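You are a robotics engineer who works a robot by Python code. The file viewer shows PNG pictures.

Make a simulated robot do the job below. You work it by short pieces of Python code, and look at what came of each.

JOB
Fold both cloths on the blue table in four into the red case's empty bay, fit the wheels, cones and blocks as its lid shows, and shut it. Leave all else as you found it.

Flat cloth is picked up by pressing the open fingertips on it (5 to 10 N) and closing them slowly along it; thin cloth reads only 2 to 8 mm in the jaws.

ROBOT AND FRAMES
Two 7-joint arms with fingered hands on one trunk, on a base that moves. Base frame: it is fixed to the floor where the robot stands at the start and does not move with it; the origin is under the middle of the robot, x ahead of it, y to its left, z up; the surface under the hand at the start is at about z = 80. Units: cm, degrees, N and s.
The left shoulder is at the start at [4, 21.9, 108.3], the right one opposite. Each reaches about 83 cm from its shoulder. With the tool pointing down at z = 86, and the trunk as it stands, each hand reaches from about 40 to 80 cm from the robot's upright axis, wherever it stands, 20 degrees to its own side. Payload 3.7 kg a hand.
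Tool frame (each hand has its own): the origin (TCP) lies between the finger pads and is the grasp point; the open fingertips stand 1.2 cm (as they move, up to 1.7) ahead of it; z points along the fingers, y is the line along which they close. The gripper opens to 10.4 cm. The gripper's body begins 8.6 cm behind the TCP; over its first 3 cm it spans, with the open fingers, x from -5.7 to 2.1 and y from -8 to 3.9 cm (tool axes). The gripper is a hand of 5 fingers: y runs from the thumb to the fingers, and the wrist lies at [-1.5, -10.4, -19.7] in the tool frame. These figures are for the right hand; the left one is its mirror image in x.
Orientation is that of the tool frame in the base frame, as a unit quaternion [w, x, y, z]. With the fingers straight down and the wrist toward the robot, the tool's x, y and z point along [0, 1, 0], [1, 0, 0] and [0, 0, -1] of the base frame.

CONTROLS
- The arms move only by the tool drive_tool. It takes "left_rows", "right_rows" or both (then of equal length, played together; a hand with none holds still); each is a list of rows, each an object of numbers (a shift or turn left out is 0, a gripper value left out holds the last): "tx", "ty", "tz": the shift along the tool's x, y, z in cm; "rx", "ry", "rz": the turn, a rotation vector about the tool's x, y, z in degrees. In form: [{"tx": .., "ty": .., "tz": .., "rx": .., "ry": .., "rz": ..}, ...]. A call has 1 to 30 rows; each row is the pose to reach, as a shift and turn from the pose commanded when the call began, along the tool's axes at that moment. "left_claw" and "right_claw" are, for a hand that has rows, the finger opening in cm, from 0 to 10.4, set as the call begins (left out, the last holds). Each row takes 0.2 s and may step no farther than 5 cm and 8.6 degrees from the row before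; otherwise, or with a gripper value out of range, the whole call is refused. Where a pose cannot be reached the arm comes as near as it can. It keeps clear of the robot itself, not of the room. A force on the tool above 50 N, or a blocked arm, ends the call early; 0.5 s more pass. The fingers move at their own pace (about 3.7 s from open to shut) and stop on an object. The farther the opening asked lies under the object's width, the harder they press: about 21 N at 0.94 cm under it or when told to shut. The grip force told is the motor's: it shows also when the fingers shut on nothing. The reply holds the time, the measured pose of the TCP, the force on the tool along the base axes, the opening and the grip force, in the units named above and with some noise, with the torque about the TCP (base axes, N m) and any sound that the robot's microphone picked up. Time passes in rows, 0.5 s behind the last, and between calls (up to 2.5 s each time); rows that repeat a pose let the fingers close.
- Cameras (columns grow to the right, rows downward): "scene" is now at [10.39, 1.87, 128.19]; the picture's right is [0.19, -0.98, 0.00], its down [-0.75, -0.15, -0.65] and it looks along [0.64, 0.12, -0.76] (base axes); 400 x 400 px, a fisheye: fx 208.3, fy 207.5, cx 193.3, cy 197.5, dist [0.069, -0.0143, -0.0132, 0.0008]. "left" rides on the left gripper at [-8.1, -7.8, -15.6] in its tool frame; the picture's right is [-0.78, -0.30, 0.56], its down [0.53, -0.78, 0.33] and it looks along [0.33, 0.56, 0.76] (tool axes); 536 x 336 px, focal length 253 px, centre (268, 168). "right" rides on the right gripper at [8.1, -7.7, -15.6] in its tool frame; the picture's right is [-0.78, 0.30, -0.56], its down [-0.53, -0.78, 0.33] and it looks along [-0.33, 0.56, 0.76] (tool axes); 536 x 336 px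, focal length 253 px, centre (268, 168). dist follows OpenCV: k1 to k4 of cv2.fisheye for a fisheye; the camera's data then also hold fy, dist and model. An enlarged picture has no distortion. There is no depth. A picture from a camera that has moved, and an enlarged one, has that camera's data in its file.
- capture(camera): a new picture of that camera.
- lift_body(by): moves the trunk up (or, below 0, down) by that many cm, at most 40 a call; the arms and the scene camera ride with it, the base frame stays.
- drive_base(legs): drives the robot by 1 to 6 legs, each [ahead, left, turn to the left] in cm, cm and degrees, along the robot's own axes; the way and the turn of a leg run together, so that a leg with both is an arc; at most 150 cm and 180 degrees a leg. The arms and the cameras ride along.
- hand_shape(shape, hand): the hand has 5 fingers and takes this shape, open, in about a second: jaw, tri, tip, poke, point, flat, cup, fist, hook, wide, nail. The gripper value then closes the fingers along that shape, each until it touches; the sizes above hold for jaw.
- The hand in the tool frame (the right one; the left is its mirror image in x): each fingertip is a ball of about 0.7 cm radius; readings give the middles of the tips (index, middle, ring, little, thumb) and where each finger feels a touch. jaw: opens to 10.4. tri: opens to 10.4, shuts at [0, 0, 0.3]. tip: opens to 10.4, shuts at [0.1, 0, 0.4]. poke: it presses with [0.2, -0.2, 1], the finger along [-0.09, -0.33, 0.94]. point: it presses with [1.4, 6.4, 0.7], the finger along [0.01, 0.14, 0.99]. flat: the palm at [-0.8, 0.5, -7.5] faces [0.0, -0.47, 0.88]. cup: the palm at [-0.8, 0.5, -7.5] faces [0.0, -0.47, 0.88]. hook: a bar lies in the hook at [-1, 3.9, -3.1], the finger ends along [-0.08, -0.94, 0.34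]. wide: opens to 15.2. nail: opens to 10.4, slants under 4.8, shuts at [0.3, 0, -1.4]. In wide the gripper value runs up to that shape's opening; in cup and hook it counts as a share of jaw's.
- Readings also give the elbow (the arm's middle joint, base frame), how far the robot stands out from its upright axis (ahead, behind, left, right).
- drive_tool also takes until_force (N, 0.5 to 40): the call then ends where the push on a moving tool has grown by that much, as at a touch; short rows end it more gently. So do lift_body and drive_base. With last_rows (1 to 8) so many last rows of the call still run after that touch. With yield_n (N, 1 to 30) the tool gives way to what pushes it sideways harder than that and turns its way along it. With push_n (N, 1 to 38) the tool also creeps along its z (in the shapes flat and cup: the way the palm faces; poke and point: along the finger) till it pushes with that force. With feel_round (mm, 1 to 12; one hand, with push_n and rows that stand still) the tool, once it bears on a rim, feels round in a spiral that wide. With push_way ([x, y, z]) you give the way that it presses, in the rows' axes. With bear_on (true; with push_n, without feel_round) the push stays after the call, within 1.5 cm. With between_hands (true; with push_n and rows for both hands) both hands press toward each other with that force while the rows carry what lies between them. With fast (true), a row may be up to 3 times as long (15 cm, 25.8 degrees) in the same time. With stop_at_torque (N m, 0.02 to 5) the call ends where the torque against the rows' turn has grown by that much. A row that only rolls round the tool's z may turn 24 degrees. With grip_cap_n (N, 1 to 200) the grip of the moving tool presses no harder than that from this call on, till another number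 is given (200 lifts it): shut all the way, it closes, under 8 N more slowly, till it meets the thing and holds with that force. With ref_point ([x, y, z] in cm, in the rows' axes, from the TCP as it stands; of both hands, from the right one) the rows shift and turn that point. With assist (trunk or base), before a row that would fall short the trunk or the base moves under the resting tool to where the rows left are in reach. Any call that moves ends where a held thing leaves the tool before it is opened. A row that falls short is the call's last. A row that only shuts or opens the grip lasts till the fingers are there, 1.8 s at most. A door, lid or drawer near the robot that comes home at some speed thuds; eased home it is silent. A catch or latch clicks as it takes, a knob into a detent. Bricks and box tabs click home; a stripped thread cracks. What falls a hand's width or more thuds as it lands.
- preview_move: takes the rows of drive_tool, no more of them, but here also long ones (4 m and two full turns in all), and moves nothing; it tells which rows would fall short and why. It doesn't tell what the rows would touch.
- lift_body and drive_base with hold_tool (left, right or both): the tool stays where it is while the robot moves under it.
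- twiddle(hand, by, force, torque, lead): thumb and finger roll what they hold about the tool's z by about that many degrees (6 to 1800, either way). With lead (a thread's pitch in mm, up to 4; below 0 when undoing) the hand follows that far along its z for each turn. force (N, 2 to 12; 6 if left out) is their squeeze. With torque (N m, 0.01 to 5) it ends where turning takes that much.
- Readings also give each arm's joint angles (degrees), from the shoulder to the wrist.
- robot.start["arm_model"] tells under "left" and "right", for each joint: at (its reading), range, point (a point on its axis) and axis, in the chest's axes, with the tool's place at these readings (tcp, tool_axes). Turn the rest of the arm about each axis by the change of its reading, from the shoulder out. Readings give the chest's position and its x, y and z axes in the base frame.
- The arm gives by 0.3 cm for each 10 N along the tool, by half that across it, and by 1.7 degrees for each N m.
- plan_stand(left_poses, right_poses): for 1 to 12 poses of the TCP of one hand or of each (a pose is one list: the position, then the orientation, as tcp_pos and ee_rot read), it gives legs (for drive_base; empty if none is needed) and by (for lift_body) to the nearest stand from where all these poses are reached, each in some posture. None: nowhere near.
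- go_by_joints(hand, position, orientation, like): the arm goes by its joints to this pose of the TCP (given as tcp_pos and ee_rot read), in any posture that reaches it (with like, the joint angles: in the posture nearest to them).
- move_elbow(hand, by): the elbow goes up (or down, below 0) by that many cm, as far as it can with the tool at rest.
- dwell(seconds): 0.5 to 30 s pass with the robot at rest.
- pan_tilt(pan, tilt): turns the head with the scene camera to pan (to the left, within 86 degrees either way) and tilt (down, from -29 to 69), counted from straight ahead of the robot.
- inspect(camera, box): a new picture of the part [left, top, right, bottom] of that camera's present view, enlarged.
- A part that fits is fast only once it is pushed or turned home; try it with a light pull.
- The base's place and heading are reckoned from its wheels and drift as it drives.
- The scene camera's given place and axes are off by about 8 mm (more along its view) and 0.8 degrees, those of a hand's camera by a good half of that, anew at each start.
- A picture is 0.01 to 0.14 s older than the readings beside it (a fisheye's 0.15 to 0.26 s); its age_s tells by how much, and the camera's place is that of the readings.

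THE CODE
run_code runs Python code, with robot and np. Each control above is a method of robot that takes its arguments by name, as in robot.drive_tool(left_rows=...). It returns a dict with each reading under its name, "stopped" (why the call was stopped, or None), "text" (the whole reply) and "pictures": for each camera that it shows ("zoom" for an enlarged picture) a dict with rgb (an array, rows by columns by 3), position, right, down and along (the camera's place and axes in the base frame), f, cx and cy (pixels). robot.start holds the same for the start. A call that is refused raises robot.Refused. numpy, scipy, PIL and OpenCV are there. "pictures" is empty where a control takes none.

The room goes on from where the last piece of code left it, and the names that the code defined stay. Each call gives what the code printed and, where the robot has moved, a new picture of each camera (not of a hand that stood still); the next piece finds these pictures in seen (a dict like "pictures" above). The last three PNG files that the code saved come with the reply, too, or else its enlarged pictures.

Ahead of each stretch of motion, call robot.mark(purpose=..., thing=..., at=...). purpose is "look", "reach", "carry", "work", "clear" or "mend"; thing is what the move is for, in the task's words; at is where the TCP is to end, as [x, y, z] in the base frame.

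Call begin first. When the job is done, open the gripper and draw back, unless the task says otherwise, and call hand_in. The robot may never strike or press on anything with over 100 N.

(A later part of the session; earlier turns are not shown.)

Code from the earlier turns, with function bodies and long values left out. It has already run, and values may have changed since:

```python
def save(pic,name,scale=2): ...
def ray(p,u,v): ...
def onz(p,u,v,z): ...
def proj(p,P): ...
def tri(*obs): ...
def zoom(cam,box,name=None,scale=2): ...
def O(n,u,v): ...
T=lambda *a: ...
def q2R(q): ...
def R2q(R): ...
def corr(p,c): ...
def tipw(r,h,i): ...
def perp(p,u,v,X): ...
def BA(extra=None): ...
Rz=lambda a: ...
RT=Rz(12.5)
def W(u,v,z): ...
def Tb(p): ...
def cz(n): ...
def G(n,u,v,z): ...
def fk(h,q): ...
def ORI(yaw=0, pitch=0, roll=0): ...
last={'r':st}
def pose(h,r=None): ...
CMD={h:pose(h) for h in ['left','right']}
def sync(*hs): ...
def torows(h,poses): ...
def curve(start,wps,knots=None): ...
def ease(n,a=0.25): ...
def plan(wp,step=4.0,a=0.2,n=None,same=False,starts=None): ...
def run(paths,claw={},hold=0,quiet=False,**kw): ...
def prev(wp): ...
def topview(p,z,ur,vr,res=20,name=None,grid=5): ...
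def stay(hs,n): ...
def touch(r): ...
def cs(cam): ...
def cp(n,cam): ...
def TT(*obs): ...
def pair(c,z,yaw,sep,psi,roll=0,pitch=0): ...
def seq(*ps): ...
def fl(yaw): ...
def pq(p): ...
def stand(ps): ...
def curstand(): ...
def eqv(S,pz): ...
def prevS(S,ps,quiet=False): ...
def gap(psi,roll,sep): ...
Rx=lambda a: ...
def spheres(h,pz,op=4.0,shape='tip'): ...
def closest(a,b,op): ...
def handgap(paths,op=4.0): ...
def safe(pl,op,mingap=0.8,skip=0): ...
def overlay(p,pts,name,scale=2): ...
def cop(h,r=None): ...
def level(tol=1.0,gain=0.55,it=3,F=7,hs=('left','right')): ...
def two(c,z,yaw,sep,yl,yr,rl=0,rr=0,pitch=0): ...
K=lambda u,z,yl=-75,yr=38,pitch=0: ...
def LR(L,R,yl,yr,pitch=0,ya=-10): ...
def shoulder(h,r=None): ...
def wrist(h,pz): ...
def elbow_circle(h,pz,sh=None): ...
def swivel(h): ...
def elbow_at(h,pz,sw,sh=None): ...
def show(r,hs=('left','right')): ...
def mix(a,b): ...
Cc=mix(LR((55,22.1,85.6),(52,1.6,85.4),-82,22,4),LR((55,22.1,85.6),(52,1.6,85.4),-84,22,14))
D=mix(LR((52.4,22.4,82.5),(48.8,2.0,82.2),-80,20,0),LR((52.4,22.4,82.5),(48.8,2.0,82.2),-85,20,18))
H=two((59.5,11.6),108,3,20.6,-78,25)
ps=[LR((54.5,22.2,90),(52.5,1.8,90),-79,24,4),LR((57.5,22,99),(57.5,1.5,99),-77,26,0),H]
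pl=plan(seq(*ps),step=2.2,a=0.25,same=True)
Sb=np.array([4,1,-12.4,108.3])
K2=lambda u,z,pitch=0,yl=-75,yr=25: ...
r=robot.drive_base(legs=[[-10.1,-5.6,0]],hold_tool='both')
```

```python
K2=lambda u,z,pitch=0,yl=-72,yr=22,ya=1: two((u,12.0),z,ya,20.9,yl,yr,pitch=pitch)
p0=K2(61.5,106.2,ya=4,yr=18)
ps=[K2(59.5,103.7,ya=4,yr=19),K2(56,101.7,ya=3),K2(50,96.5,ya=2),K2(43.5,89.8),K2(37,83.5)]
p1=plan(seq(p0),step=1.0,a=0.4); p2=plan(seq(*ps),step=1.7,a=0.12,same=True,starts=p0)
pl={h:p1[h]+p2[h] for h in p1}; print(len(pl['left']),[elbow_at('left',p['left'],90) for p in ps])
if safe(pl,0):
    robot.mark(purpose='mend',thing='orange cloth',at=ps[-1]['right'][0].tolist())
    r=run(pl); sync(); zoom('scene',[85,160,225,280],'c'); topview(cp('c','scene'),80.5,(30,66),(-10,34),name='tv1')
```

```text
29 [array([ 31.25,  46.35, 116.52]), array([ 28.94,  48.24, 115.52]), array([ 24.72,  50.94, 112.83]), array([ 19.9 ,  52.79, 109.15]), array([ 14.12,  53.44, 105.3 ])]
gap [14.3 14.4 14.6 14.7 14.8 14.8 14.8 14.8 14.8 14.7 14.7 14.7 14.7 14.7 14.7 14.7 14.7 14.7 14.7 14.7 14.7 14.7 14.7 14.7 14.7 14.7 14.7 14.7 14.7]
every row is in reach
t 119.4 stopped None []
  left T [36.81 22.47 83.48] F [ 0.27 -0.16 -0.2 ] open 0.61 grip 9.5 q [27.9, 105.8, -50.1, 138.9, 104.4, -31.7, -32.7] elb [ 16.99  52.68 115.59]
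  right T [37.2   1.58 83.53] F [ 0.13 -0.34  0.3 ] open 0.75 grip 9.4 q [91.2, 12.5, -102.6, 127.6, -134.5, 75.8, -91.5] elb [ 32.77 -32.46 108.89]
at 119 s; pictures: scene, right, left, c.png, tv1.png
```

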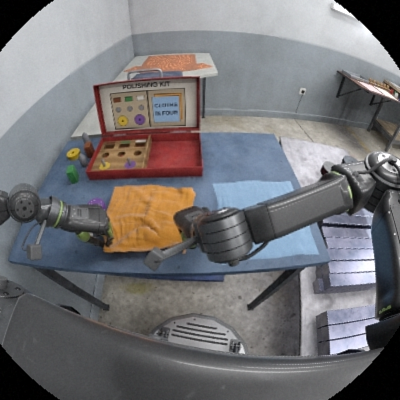

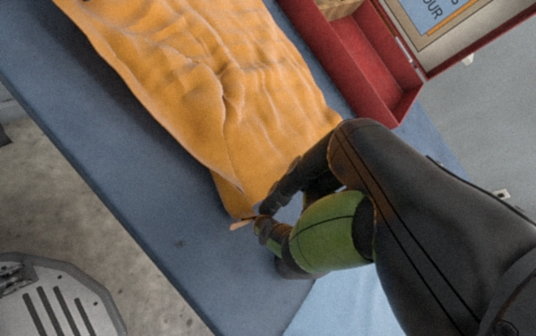

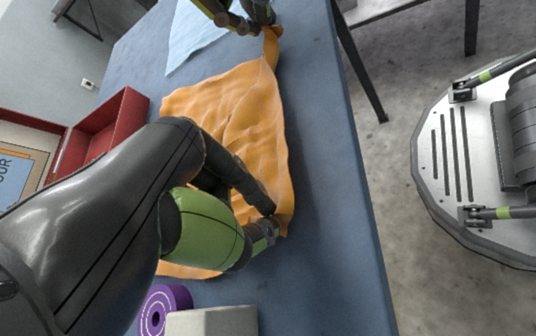

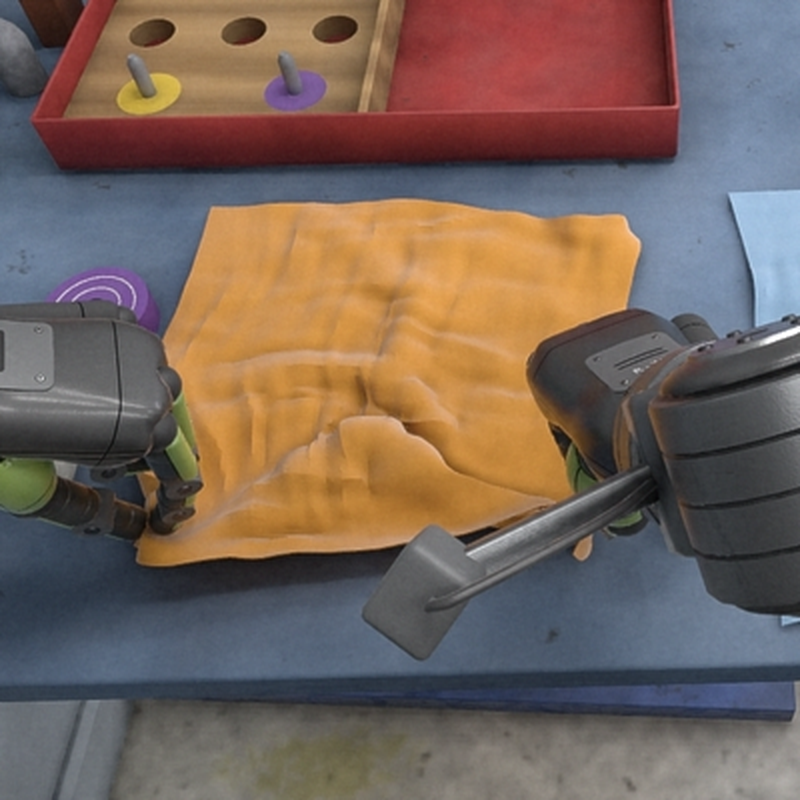

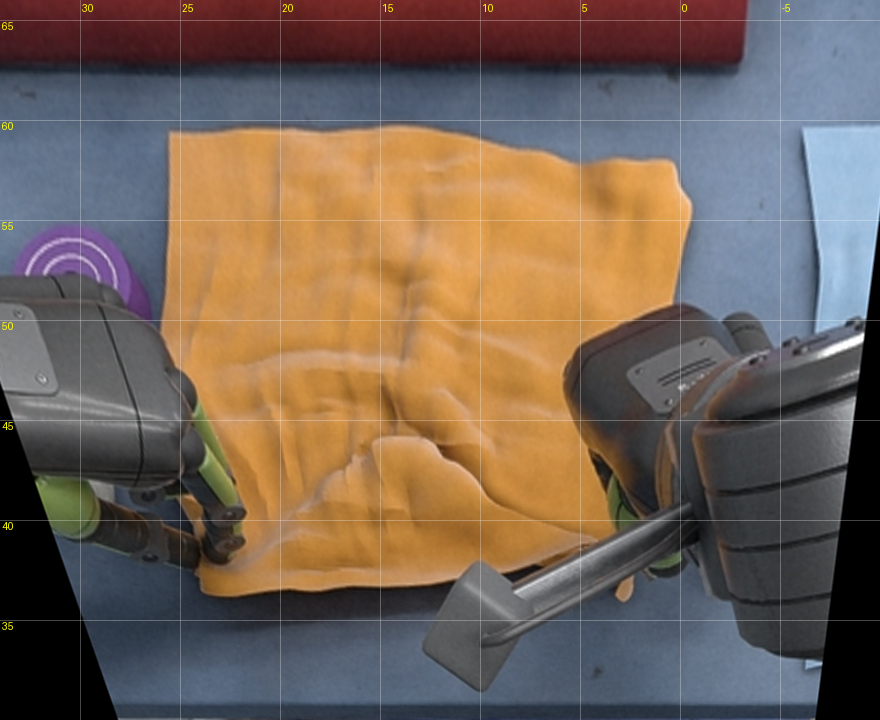

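```python
zoom('right',[170,120,310,260],'a');zoom('left',[210,0,330,110],'b');zoom('left',[200,150,340,290],'d');
```

```text
at 119 s; pictures: a.png, b.png, d.png
```

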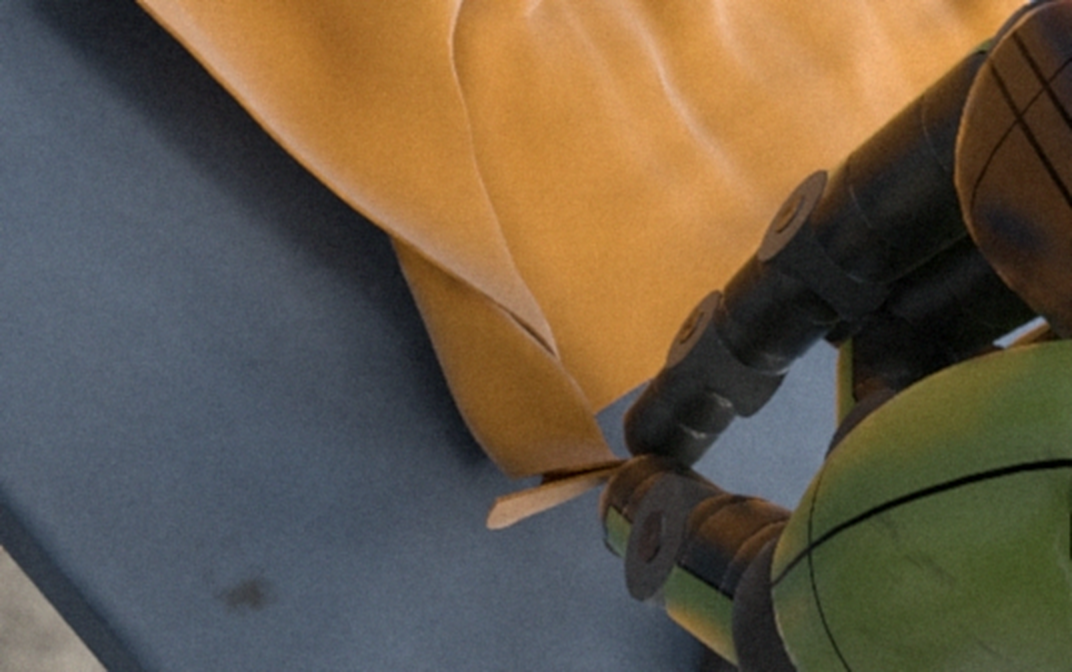

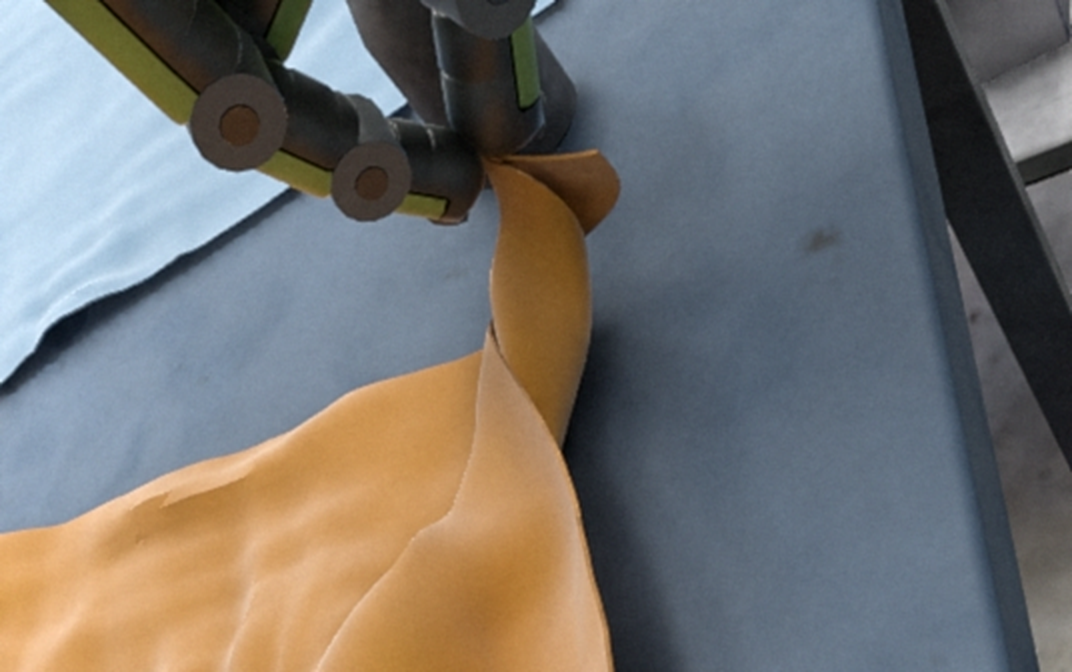

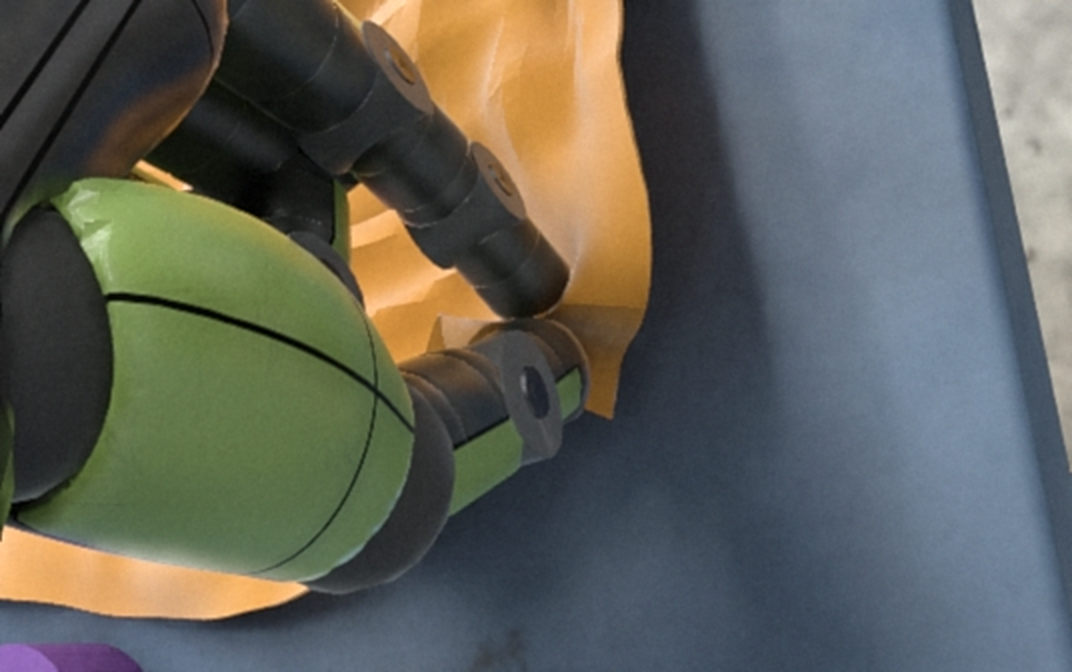

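```python
robot.mark(purpose='mend',thing='orange cloth',at=W(36,1.5,88).tolist())
pl=plan({'right':[(W(38.5,2.2,86.5),ORI(30))]},n=4,a=0.3)
r=run(pl); 
pl=plan({'right':[(W(38,1.8,88.5),ORI(38))]},n=3,a=0.3)
r=run({'right':[CMD['right']]*3+pl['right']},claw={'right':3}); sync()
zoom('right',[120,100,320,280],'a');zoom('left',[190,0,350,150],'b');
```

```text
t 120.6 stopped None []
  right T [38.5   2.2  86.51] F [-0.06 -0.29  0.3 ] open 0.75 grip 9.3 q [95.1, 14.5, -99.3, 125.4, -127.4, 69.2, -101.9] elb [ 32.22 -33.49 111.1 ]
t 123.0 stopped None []
  right T [37.97  1.77 88.53] F [ 0.15 -0.24  0.  ] open 2.96 grip 0.1 q [97.7, 17.7, -97.6, 126.1, -121.5, 63.8, -111.9] elb [ 31.26 -34.98 112.61]
at 123 s; pictures: scene, right, a.png, b.png
```

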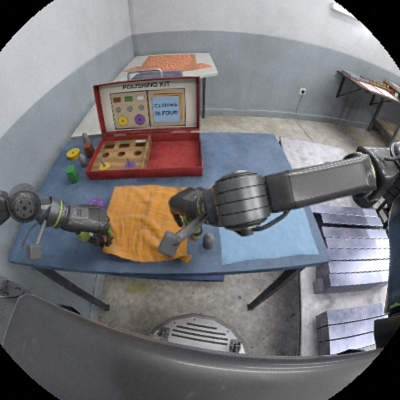

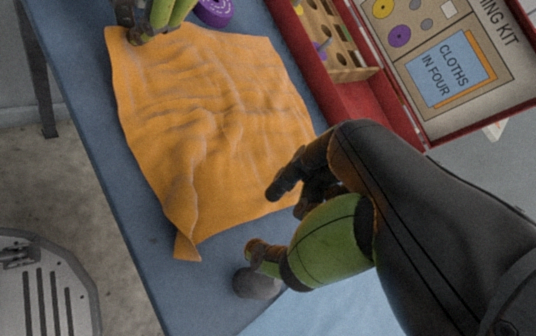

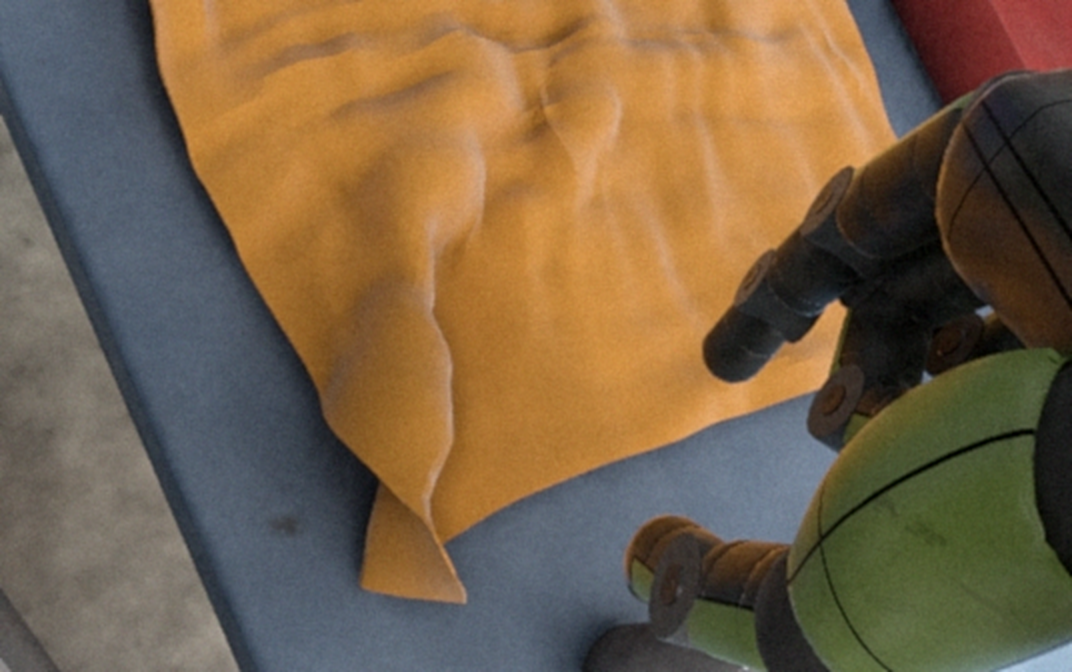

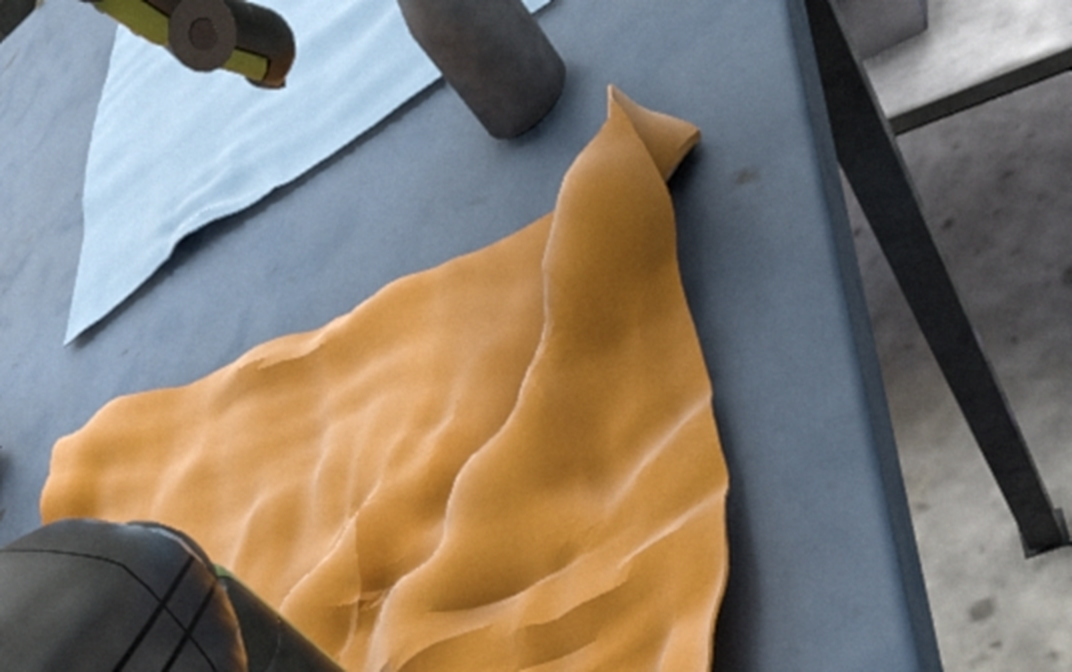

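```python
a_,b_=cp('a','right'),cp('b','left')
for nm,A,B in [('tip1',(466,602),(612,86)),('tip2',(362,588),(700,130)),('cross',(428,510),(606,125)),('side',(445,541),(553,212)),('edge',(325,415),(678,250)),('ridge',(452,430),(562,185)),('ridge2',(432,300),(545,330))]:
    print(nm,TT((a_,A[0]/2,A[1]/2),(b_,B[0]/2,B[1]/2)))
topview(cs('right'),80.3,(28,64),(-8,30),name='tv1');zoom('right',[160,200,230,275],'c');zoom('left',[240,10,300,70],'d');
```

```text
tip1 (array([34.72,  0.8 , 81.88]), [0.06, 0.06])
tip2 (array([33.16,  2.09, 80.56]), [0.03, 0.03])
cross (array([34.58,  3.05, 82.57]), [0.09, 0.09])
side (array([36.27,  2.27, 80.56]), [0.98, 0.98])
edge (array([33.84,  6.01, 80.99]), [0.05, 0.05])
ridge (array([35.72,  4.42, 82.76]), [0.07, 0.07])
ridge2 (array([36.85,  7.52, 81.98]), [0.0, 0.0])
at 123 s; pictures: tv1.png, c.png, d.png
```

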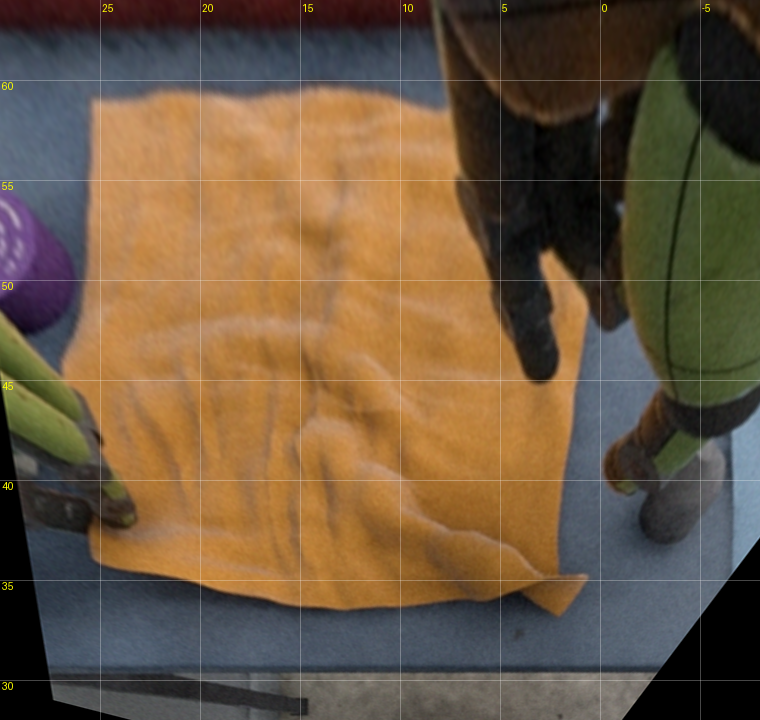

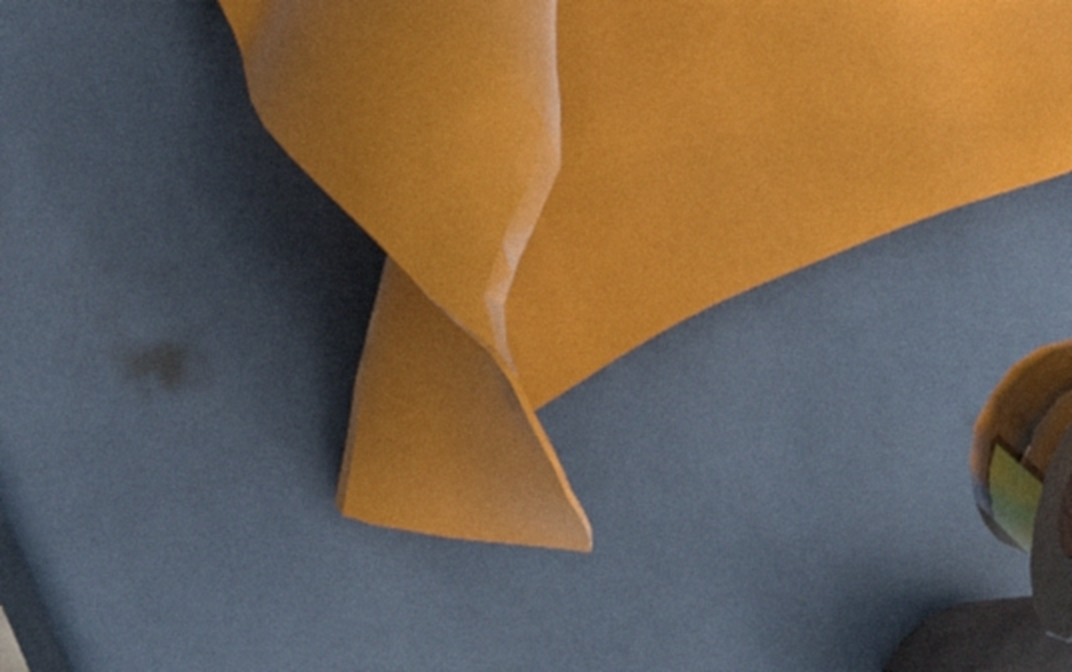

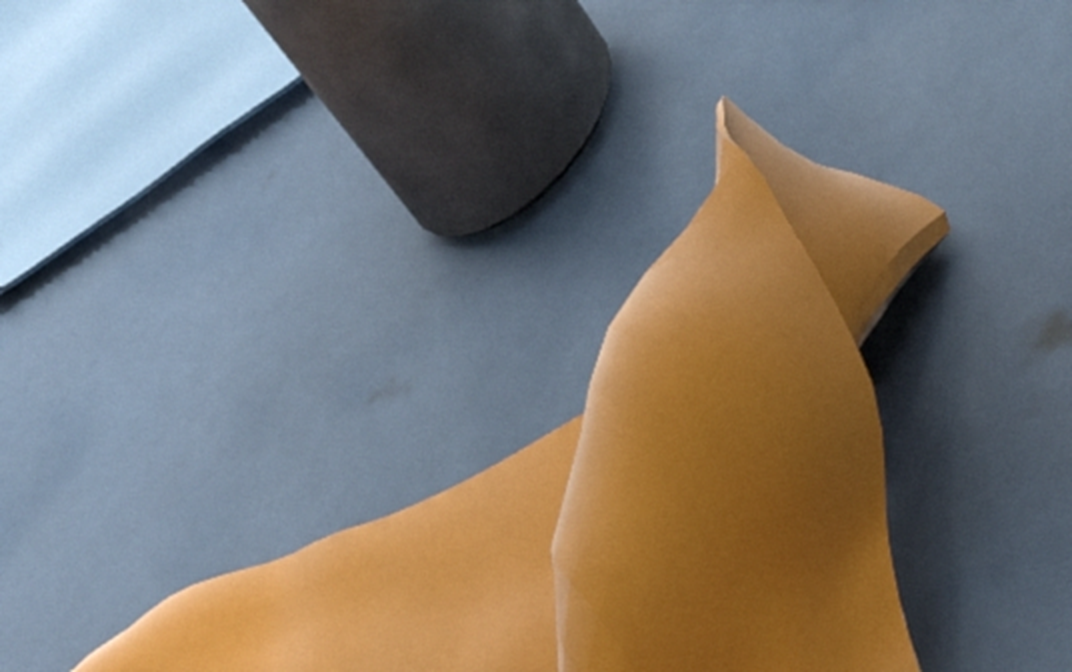

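```python
oB=ORI(-5,0,-5)
pl=plan({'right':[(W(35,2.0,85),oB),(W(34.5,2.0,81.5),oB)]},step=1.5,a=0.3)
cone=W(38.3,-3.2,84.2)
print([round(float(np.min(np.linalg.norm(spheres('right',p,3)[0]-cone,axis=1)-spheres('right',p,3)[1]-1.3)),1) for p in pl['right']])
if safe(pl,3):
    robot.mark(purpose='mend',thing='orange cloth',at=pl['right'][-1][0].tolist())
    r=run(pl); sync(); zoom('right',[190,150,330,290],'a');zoom('left',[240,0,330,80],'b');
```

```text
[3.7, 3.7, 3.9, 4.0, 4.2, 4.4, 4.6, 4.3, 3.9, 3.6, 3.3, 3.1, 3.1, 2.5, 2.0, 1.8]
gap min 9.79
every row is in reach
t 126.7 stopped None []
  right T [34.46  2.01 81.47] F [ 0.03 -0.31  0.5 ] open 2.96 grip 0.1 q [80.3, -1.8, -99.7, 123.5, -134.7, 108.2, -67.3] elb [ 34.19 -24.69 103.01]
at 127 s; pictures: scene, right, a.png, b.png
```

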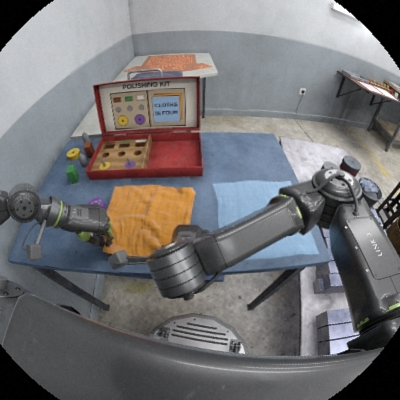

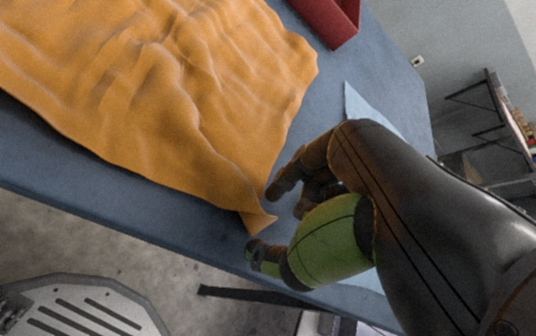

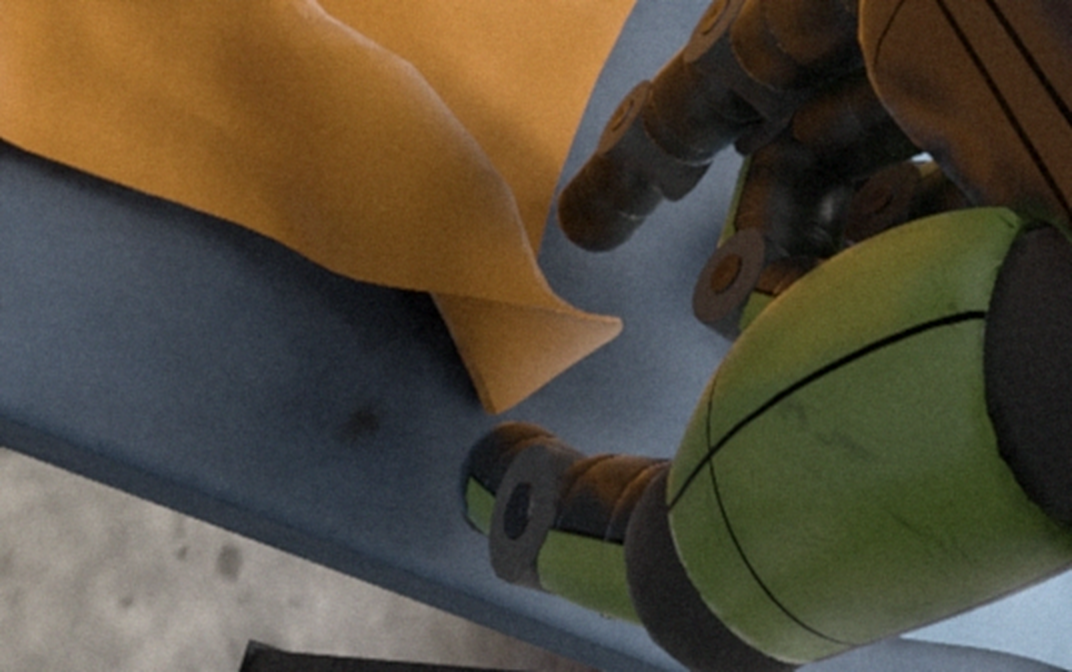

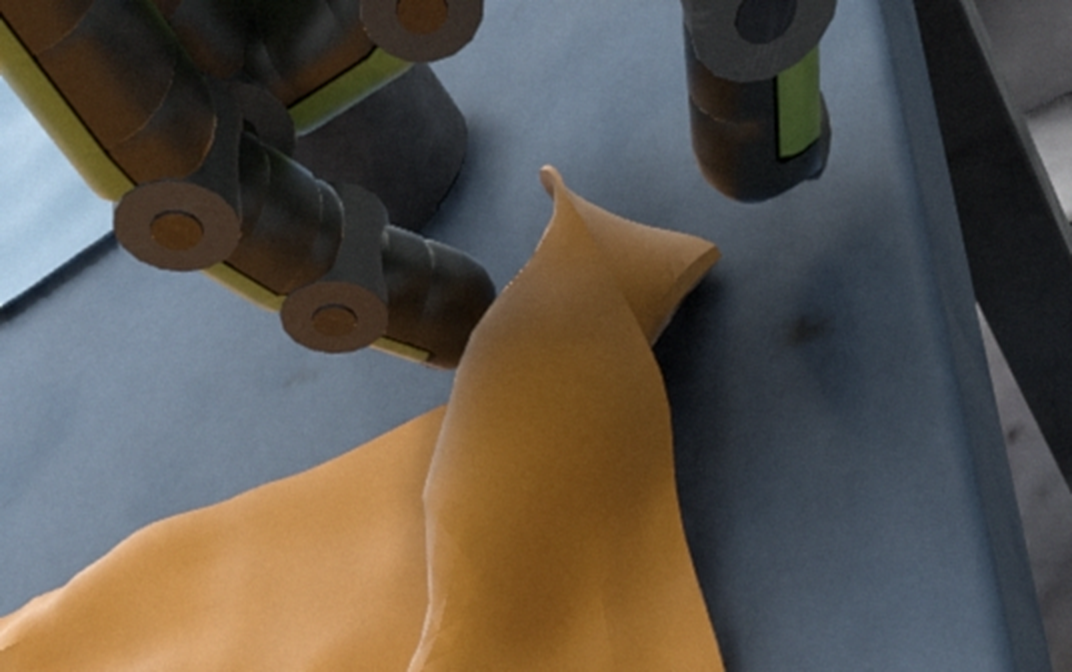

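```python
robot.mark(purpose='mend',thing='orange cloth',at=W(35,0.8,85.5).tolist())
r=run(stay(['right'],6),claw={'right':0}); print(r['right_fingertips'][0],r['right_fingertips'][4])
wp={'left':[(W(36.7,22.8,85.5),ORI(-72))],'right':[(W(34.8,1.0,86.3),ORI(5,0,-3))]}
pl=plan(wp,step=1.2,a=0.3)
if safe(pl,0):
    r=run(pl); sync(); zoom('right',[0,0,330,290],'a');zoom('left',[150,0,330,300],'b');
```

```text
t 129.6 stopped None []
  right T [34.46  2.03 81.47] F [ 0.05 -0.22  0.6 ] open 0.0 grip 20.9 q [80.3, -1.8, -99.8, 123.5, -134.6, 108.2, -67.3] elb [ 34.19 -24.69 103.01]
[0.05, 0.6, 0.49] [-0.07, -0.68, 0.4]
gap [10.1 10.9 11.9 12.9 13.8 14. ]
every row is in reach
t 131.2 stopped None []
  left T [36.71 22.75 85.53] F [ 0.2  -0.04  0.  ] open 0.61 grip 9.3 q [31.1, 108.0, -48.7, 139.3, 110.7, -35.0, -37.1] elb [ 15.94  52.48 116.5 ]
  right T [34.73  0.98 86.25] F [ 0.25 -0.26  0.  ] open 0.0 grip 21.2 q [92.4, 3.9, -97.2, 130.0, -127.0, 98.0, -72.3] elb [ 34.07 -27.82 109.7 ]
at 131 s; pictures: scene, right, left, a.png, b.png
```

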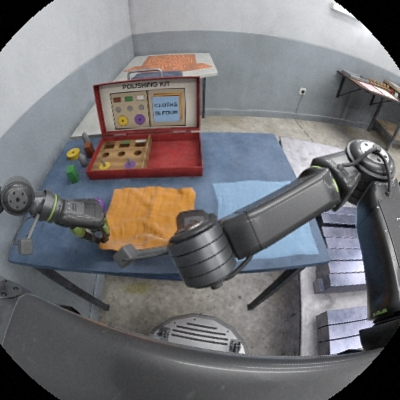

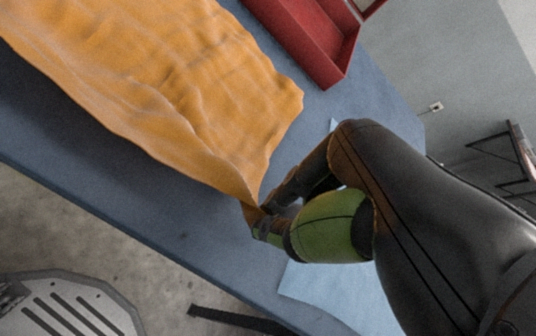

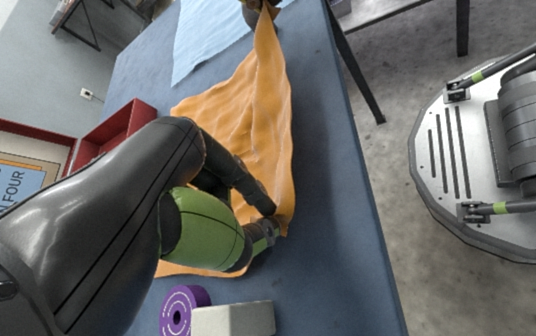

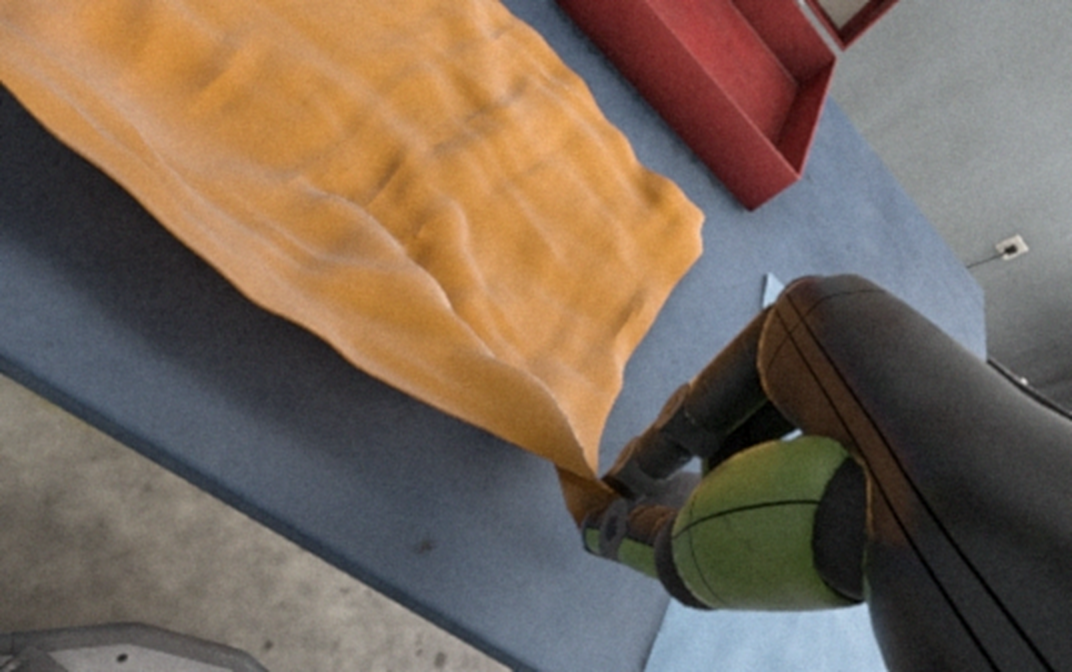

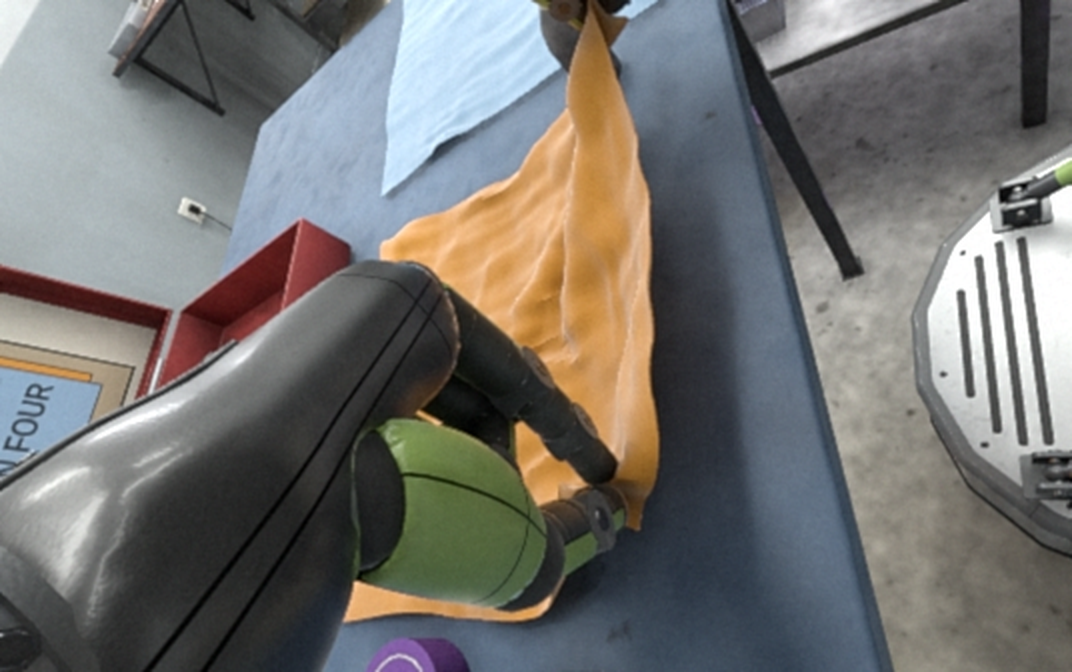

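```python
F1=lambda u,z,pitch,s=0: LR((u+0.15,23.0,z),(u-0.15-s,0.5,z),-74,5,pitch,ya=0)
ps=[F1(39.5,88.6,-3,1.0),F1(45,90.5,-10,0.4),F1(51,88.2,-20),F1(54.5,85.2,-26),F1(56.3,82.8,-30)]
print([elbow_at('left',p['left'],105) for p in ps])
for h in ['left','right']:
    S_,r_=spheres(h,ps[-1][h],3); T_=S_@RT; m=T_[:,0]+r_>62.5; print(h,(T_[m,2]-r_[m]).round(1))
pl=plan(seq(*ps),step=1.5,a=0.2,same=True); print(len(pl['left']))
ok=safe(pl,0)
```

```text
[array([ 18.1 ,  52.49, 115.39]), array([ 24.09,  50.65, 115.79]), array([ 31.3 ,  47.15, 113.12]), array([ 35.42,  43.87, 110.24]), array([ 37.74,  41.19, 107.95])]
left [87.3 88.2 89.4 91.6 92.8 96.1 85.3 84.3]
right [88.2 89.  88.3]
22
gap [13.9 14.  14.1 14.2 14.5 14.5 14.4 14.3 14.2 14.2 14.1 14.1 14.  14.  14.  14.  14.  14.  14.  14.  14.  14. ]
every row is in reach
at 131 s; pictures: scene
```

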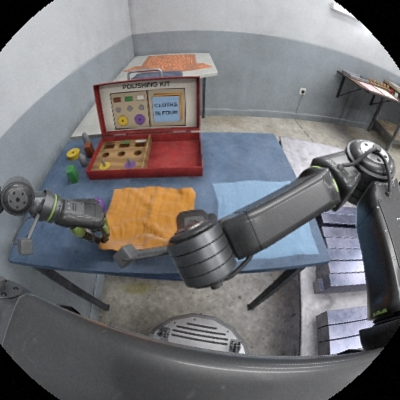

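```python
F2=lambda u,z,pitch,s=0: mix(F1(u,z,pitch*0.5,s),F1(u,z,pitch,s))
ps=[F2(39.5,88.6,-3,1.0),F2(45,90.5,-10,0.4),F2(51,88.2,-20),F2(54.5,85.2,-26),F2(56.3,82.9,-30)]
for h in ['left','right']:
    S_,r_=spheres(h,ps[-1][h],3); T_=S_@RT; m=T_[:,0]+r_>62.3; print(h,(T_[m,2]-r_[m]).round(1))
pl=plan(seq(*ps),step=1.5,a=0.2,same=True)
if safe(pl,0):
    robot.mark(purpose='work',thing='orange cloth',at=ps[-1]['right'][0].tolist())
    r=run(pl); sync(); zoom('scene',[85,160,225,260],'c'); topview(cp('c','scene'),80.5,(38,66),(-10,34),name='tv1')
```

```text
left [89.4 89.8 91.3 94.3 97.8 86. ]
right [88.3 89.1 88.4]
gap [13.9 14.  14.  14.2 14.4 14.4 14.2 14.1 13.9 13.8 13.7 13.6 13.5 13.4 13.4 13.4 13.3 13.3 13.2 13.2 13.2 13.2]
every row is in reach
t 136.1 stopped None []
  left T [56.48 23.05 82.7 ] F [ 0.58 -0.64 -0.1 ] open 0.61 grip 9.7 q [49.5, 56.0, -38.8, 80.3, 98.9, -87.9, -41.9] elb [32.93 43.61 97.62]
  right T [56.26  0.61 82.89] F [0.02 0.1  0.1 ] open 0.0 grip 21.3 q [85.7, -8.1, -89.2, 49.2, -96.9, 81.0, -139.3] elb [ 34.82 -21.24 106.3 ]
at 136 s; pictures: scene, right, left, c.png, tv1.png
```

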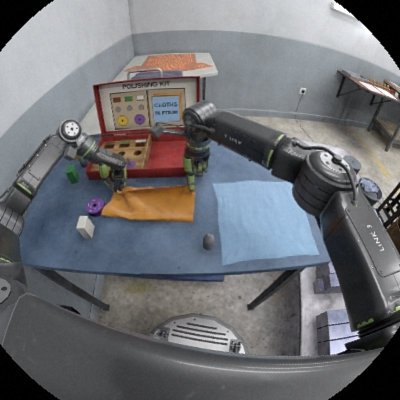

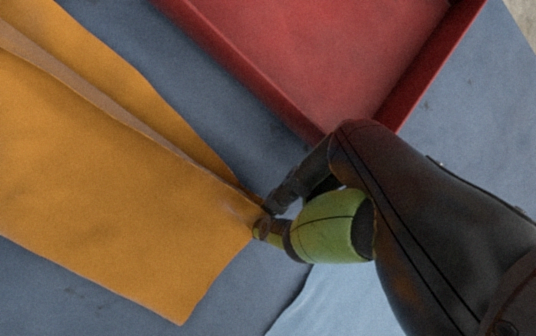

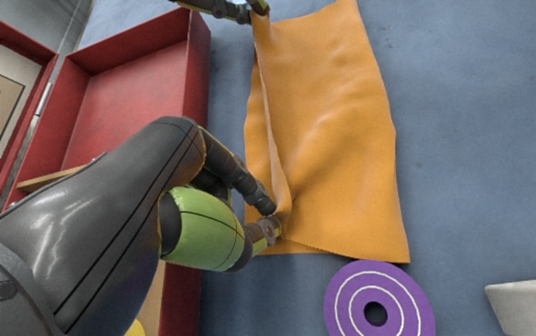

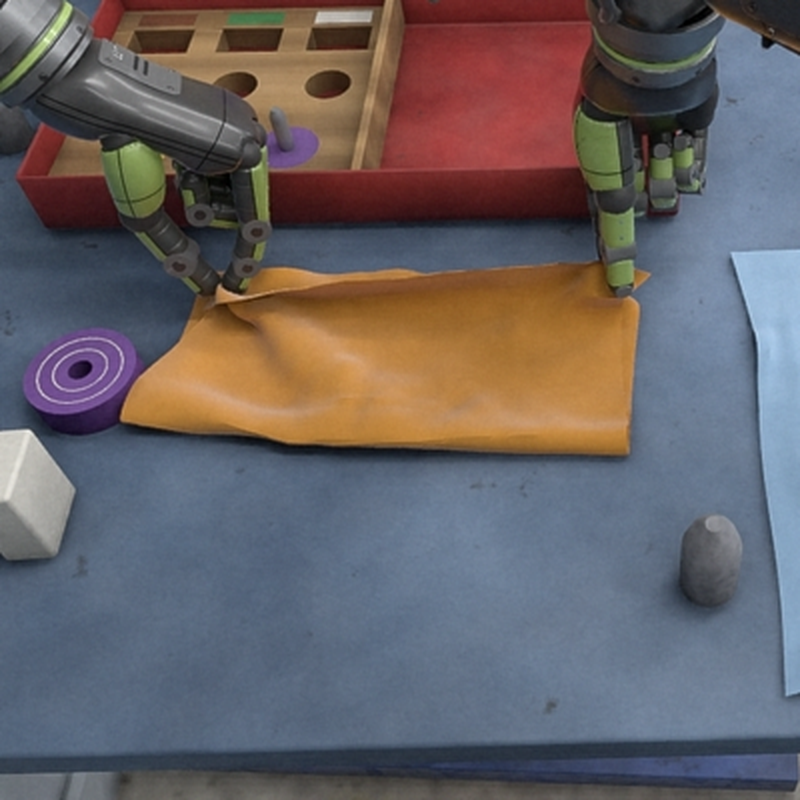

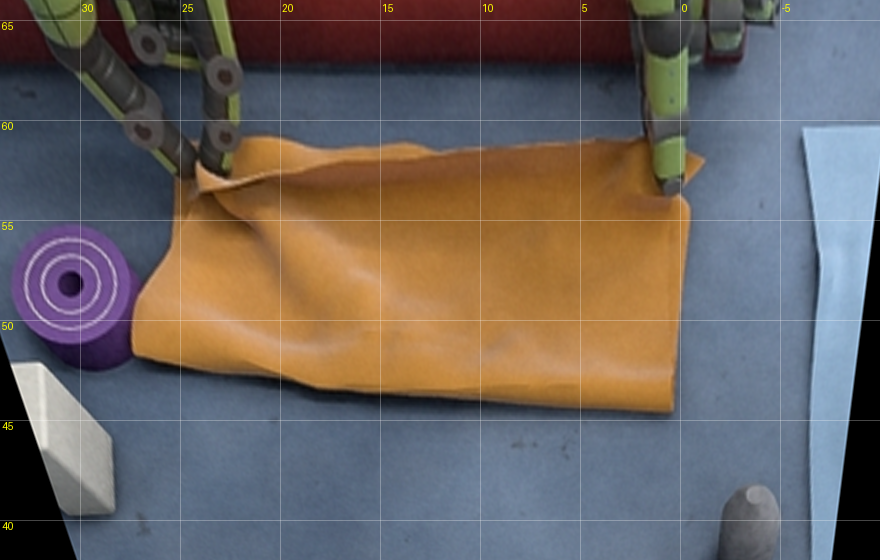

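```python
E=mix(LR((54.6,23.0,82.3),(0,0,0),-74,5,-15,0),LR((0,0,0),(54.3,0.7,82.3),-74,5,-30,0))
pl=plan(seq(E),n=4,a=0.3)
robot.mark(purpose='work',thing='orange cloth',at=E['right'][0].tolist())
r=run(pl)
U=LR((56.5,22.5,90),(56,0,90),-70,5,0,0)
p2=plan(seq(mix(LR((55.5,23,85),(0,0,0),-74,5,-12,0),LR((0,0,0),(55.2,0.5,85),-74,5,-22,0)),U),step=1.8,a=0.3,same=True)
robot.mark(purpose='clear',thing='orange cloth',at=U['right'][0].tolist())
r=run({h:[CMD[h]]*4+p2[h] for h in p2},claw={'left':3,'right':3}); sync()
zoom('scene',[85,160,225,260],'c'); topview(cp('c','scene'),80.5,(38,66),(-10,34),name='tv1');
```

```text
t 137.3 stopped None []
  left T [54.63 22.98 82.34] F [ 0.55 -0.74  0.  ] open 0.61 grip 9.1 q [45.7, 59.0, -37.6, 86.0, 100.0, -85.4, -40.2] elb [31.49 44.96 97.61]
  right T [54.29  0.66 82.25] F [0.24 0.15 0.3 ] open 0.0 grip 21.0 q [85.1, -4.7, -90.0, 57.7, -97.8, 80.9, -133.4] elb [ 34.71 -23.07 106.01]
t 140.6 stopped None []
  left T [56.49 22.48 90.02] F [ 0.08 -0.12  0.1 ] open 3.16 grip 0.0 q [48.2, 64.7, -32.2, 98.7, 95.7, -79.1, -33.2] elb [ 30.26  46.97 100.19]
  right T [56.01 -0.02 89.95] F [ 0.15 -0.24  0.5 ] open 3.16 grip 0.0 q [94.5, 6.7, -93.1, 89.4, -120.4, 73.3, -108.7] elb [ 33.63 -29.38 111.  ]
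at 141 s; pictures: scene, right, left, c.png, tv1.png
```

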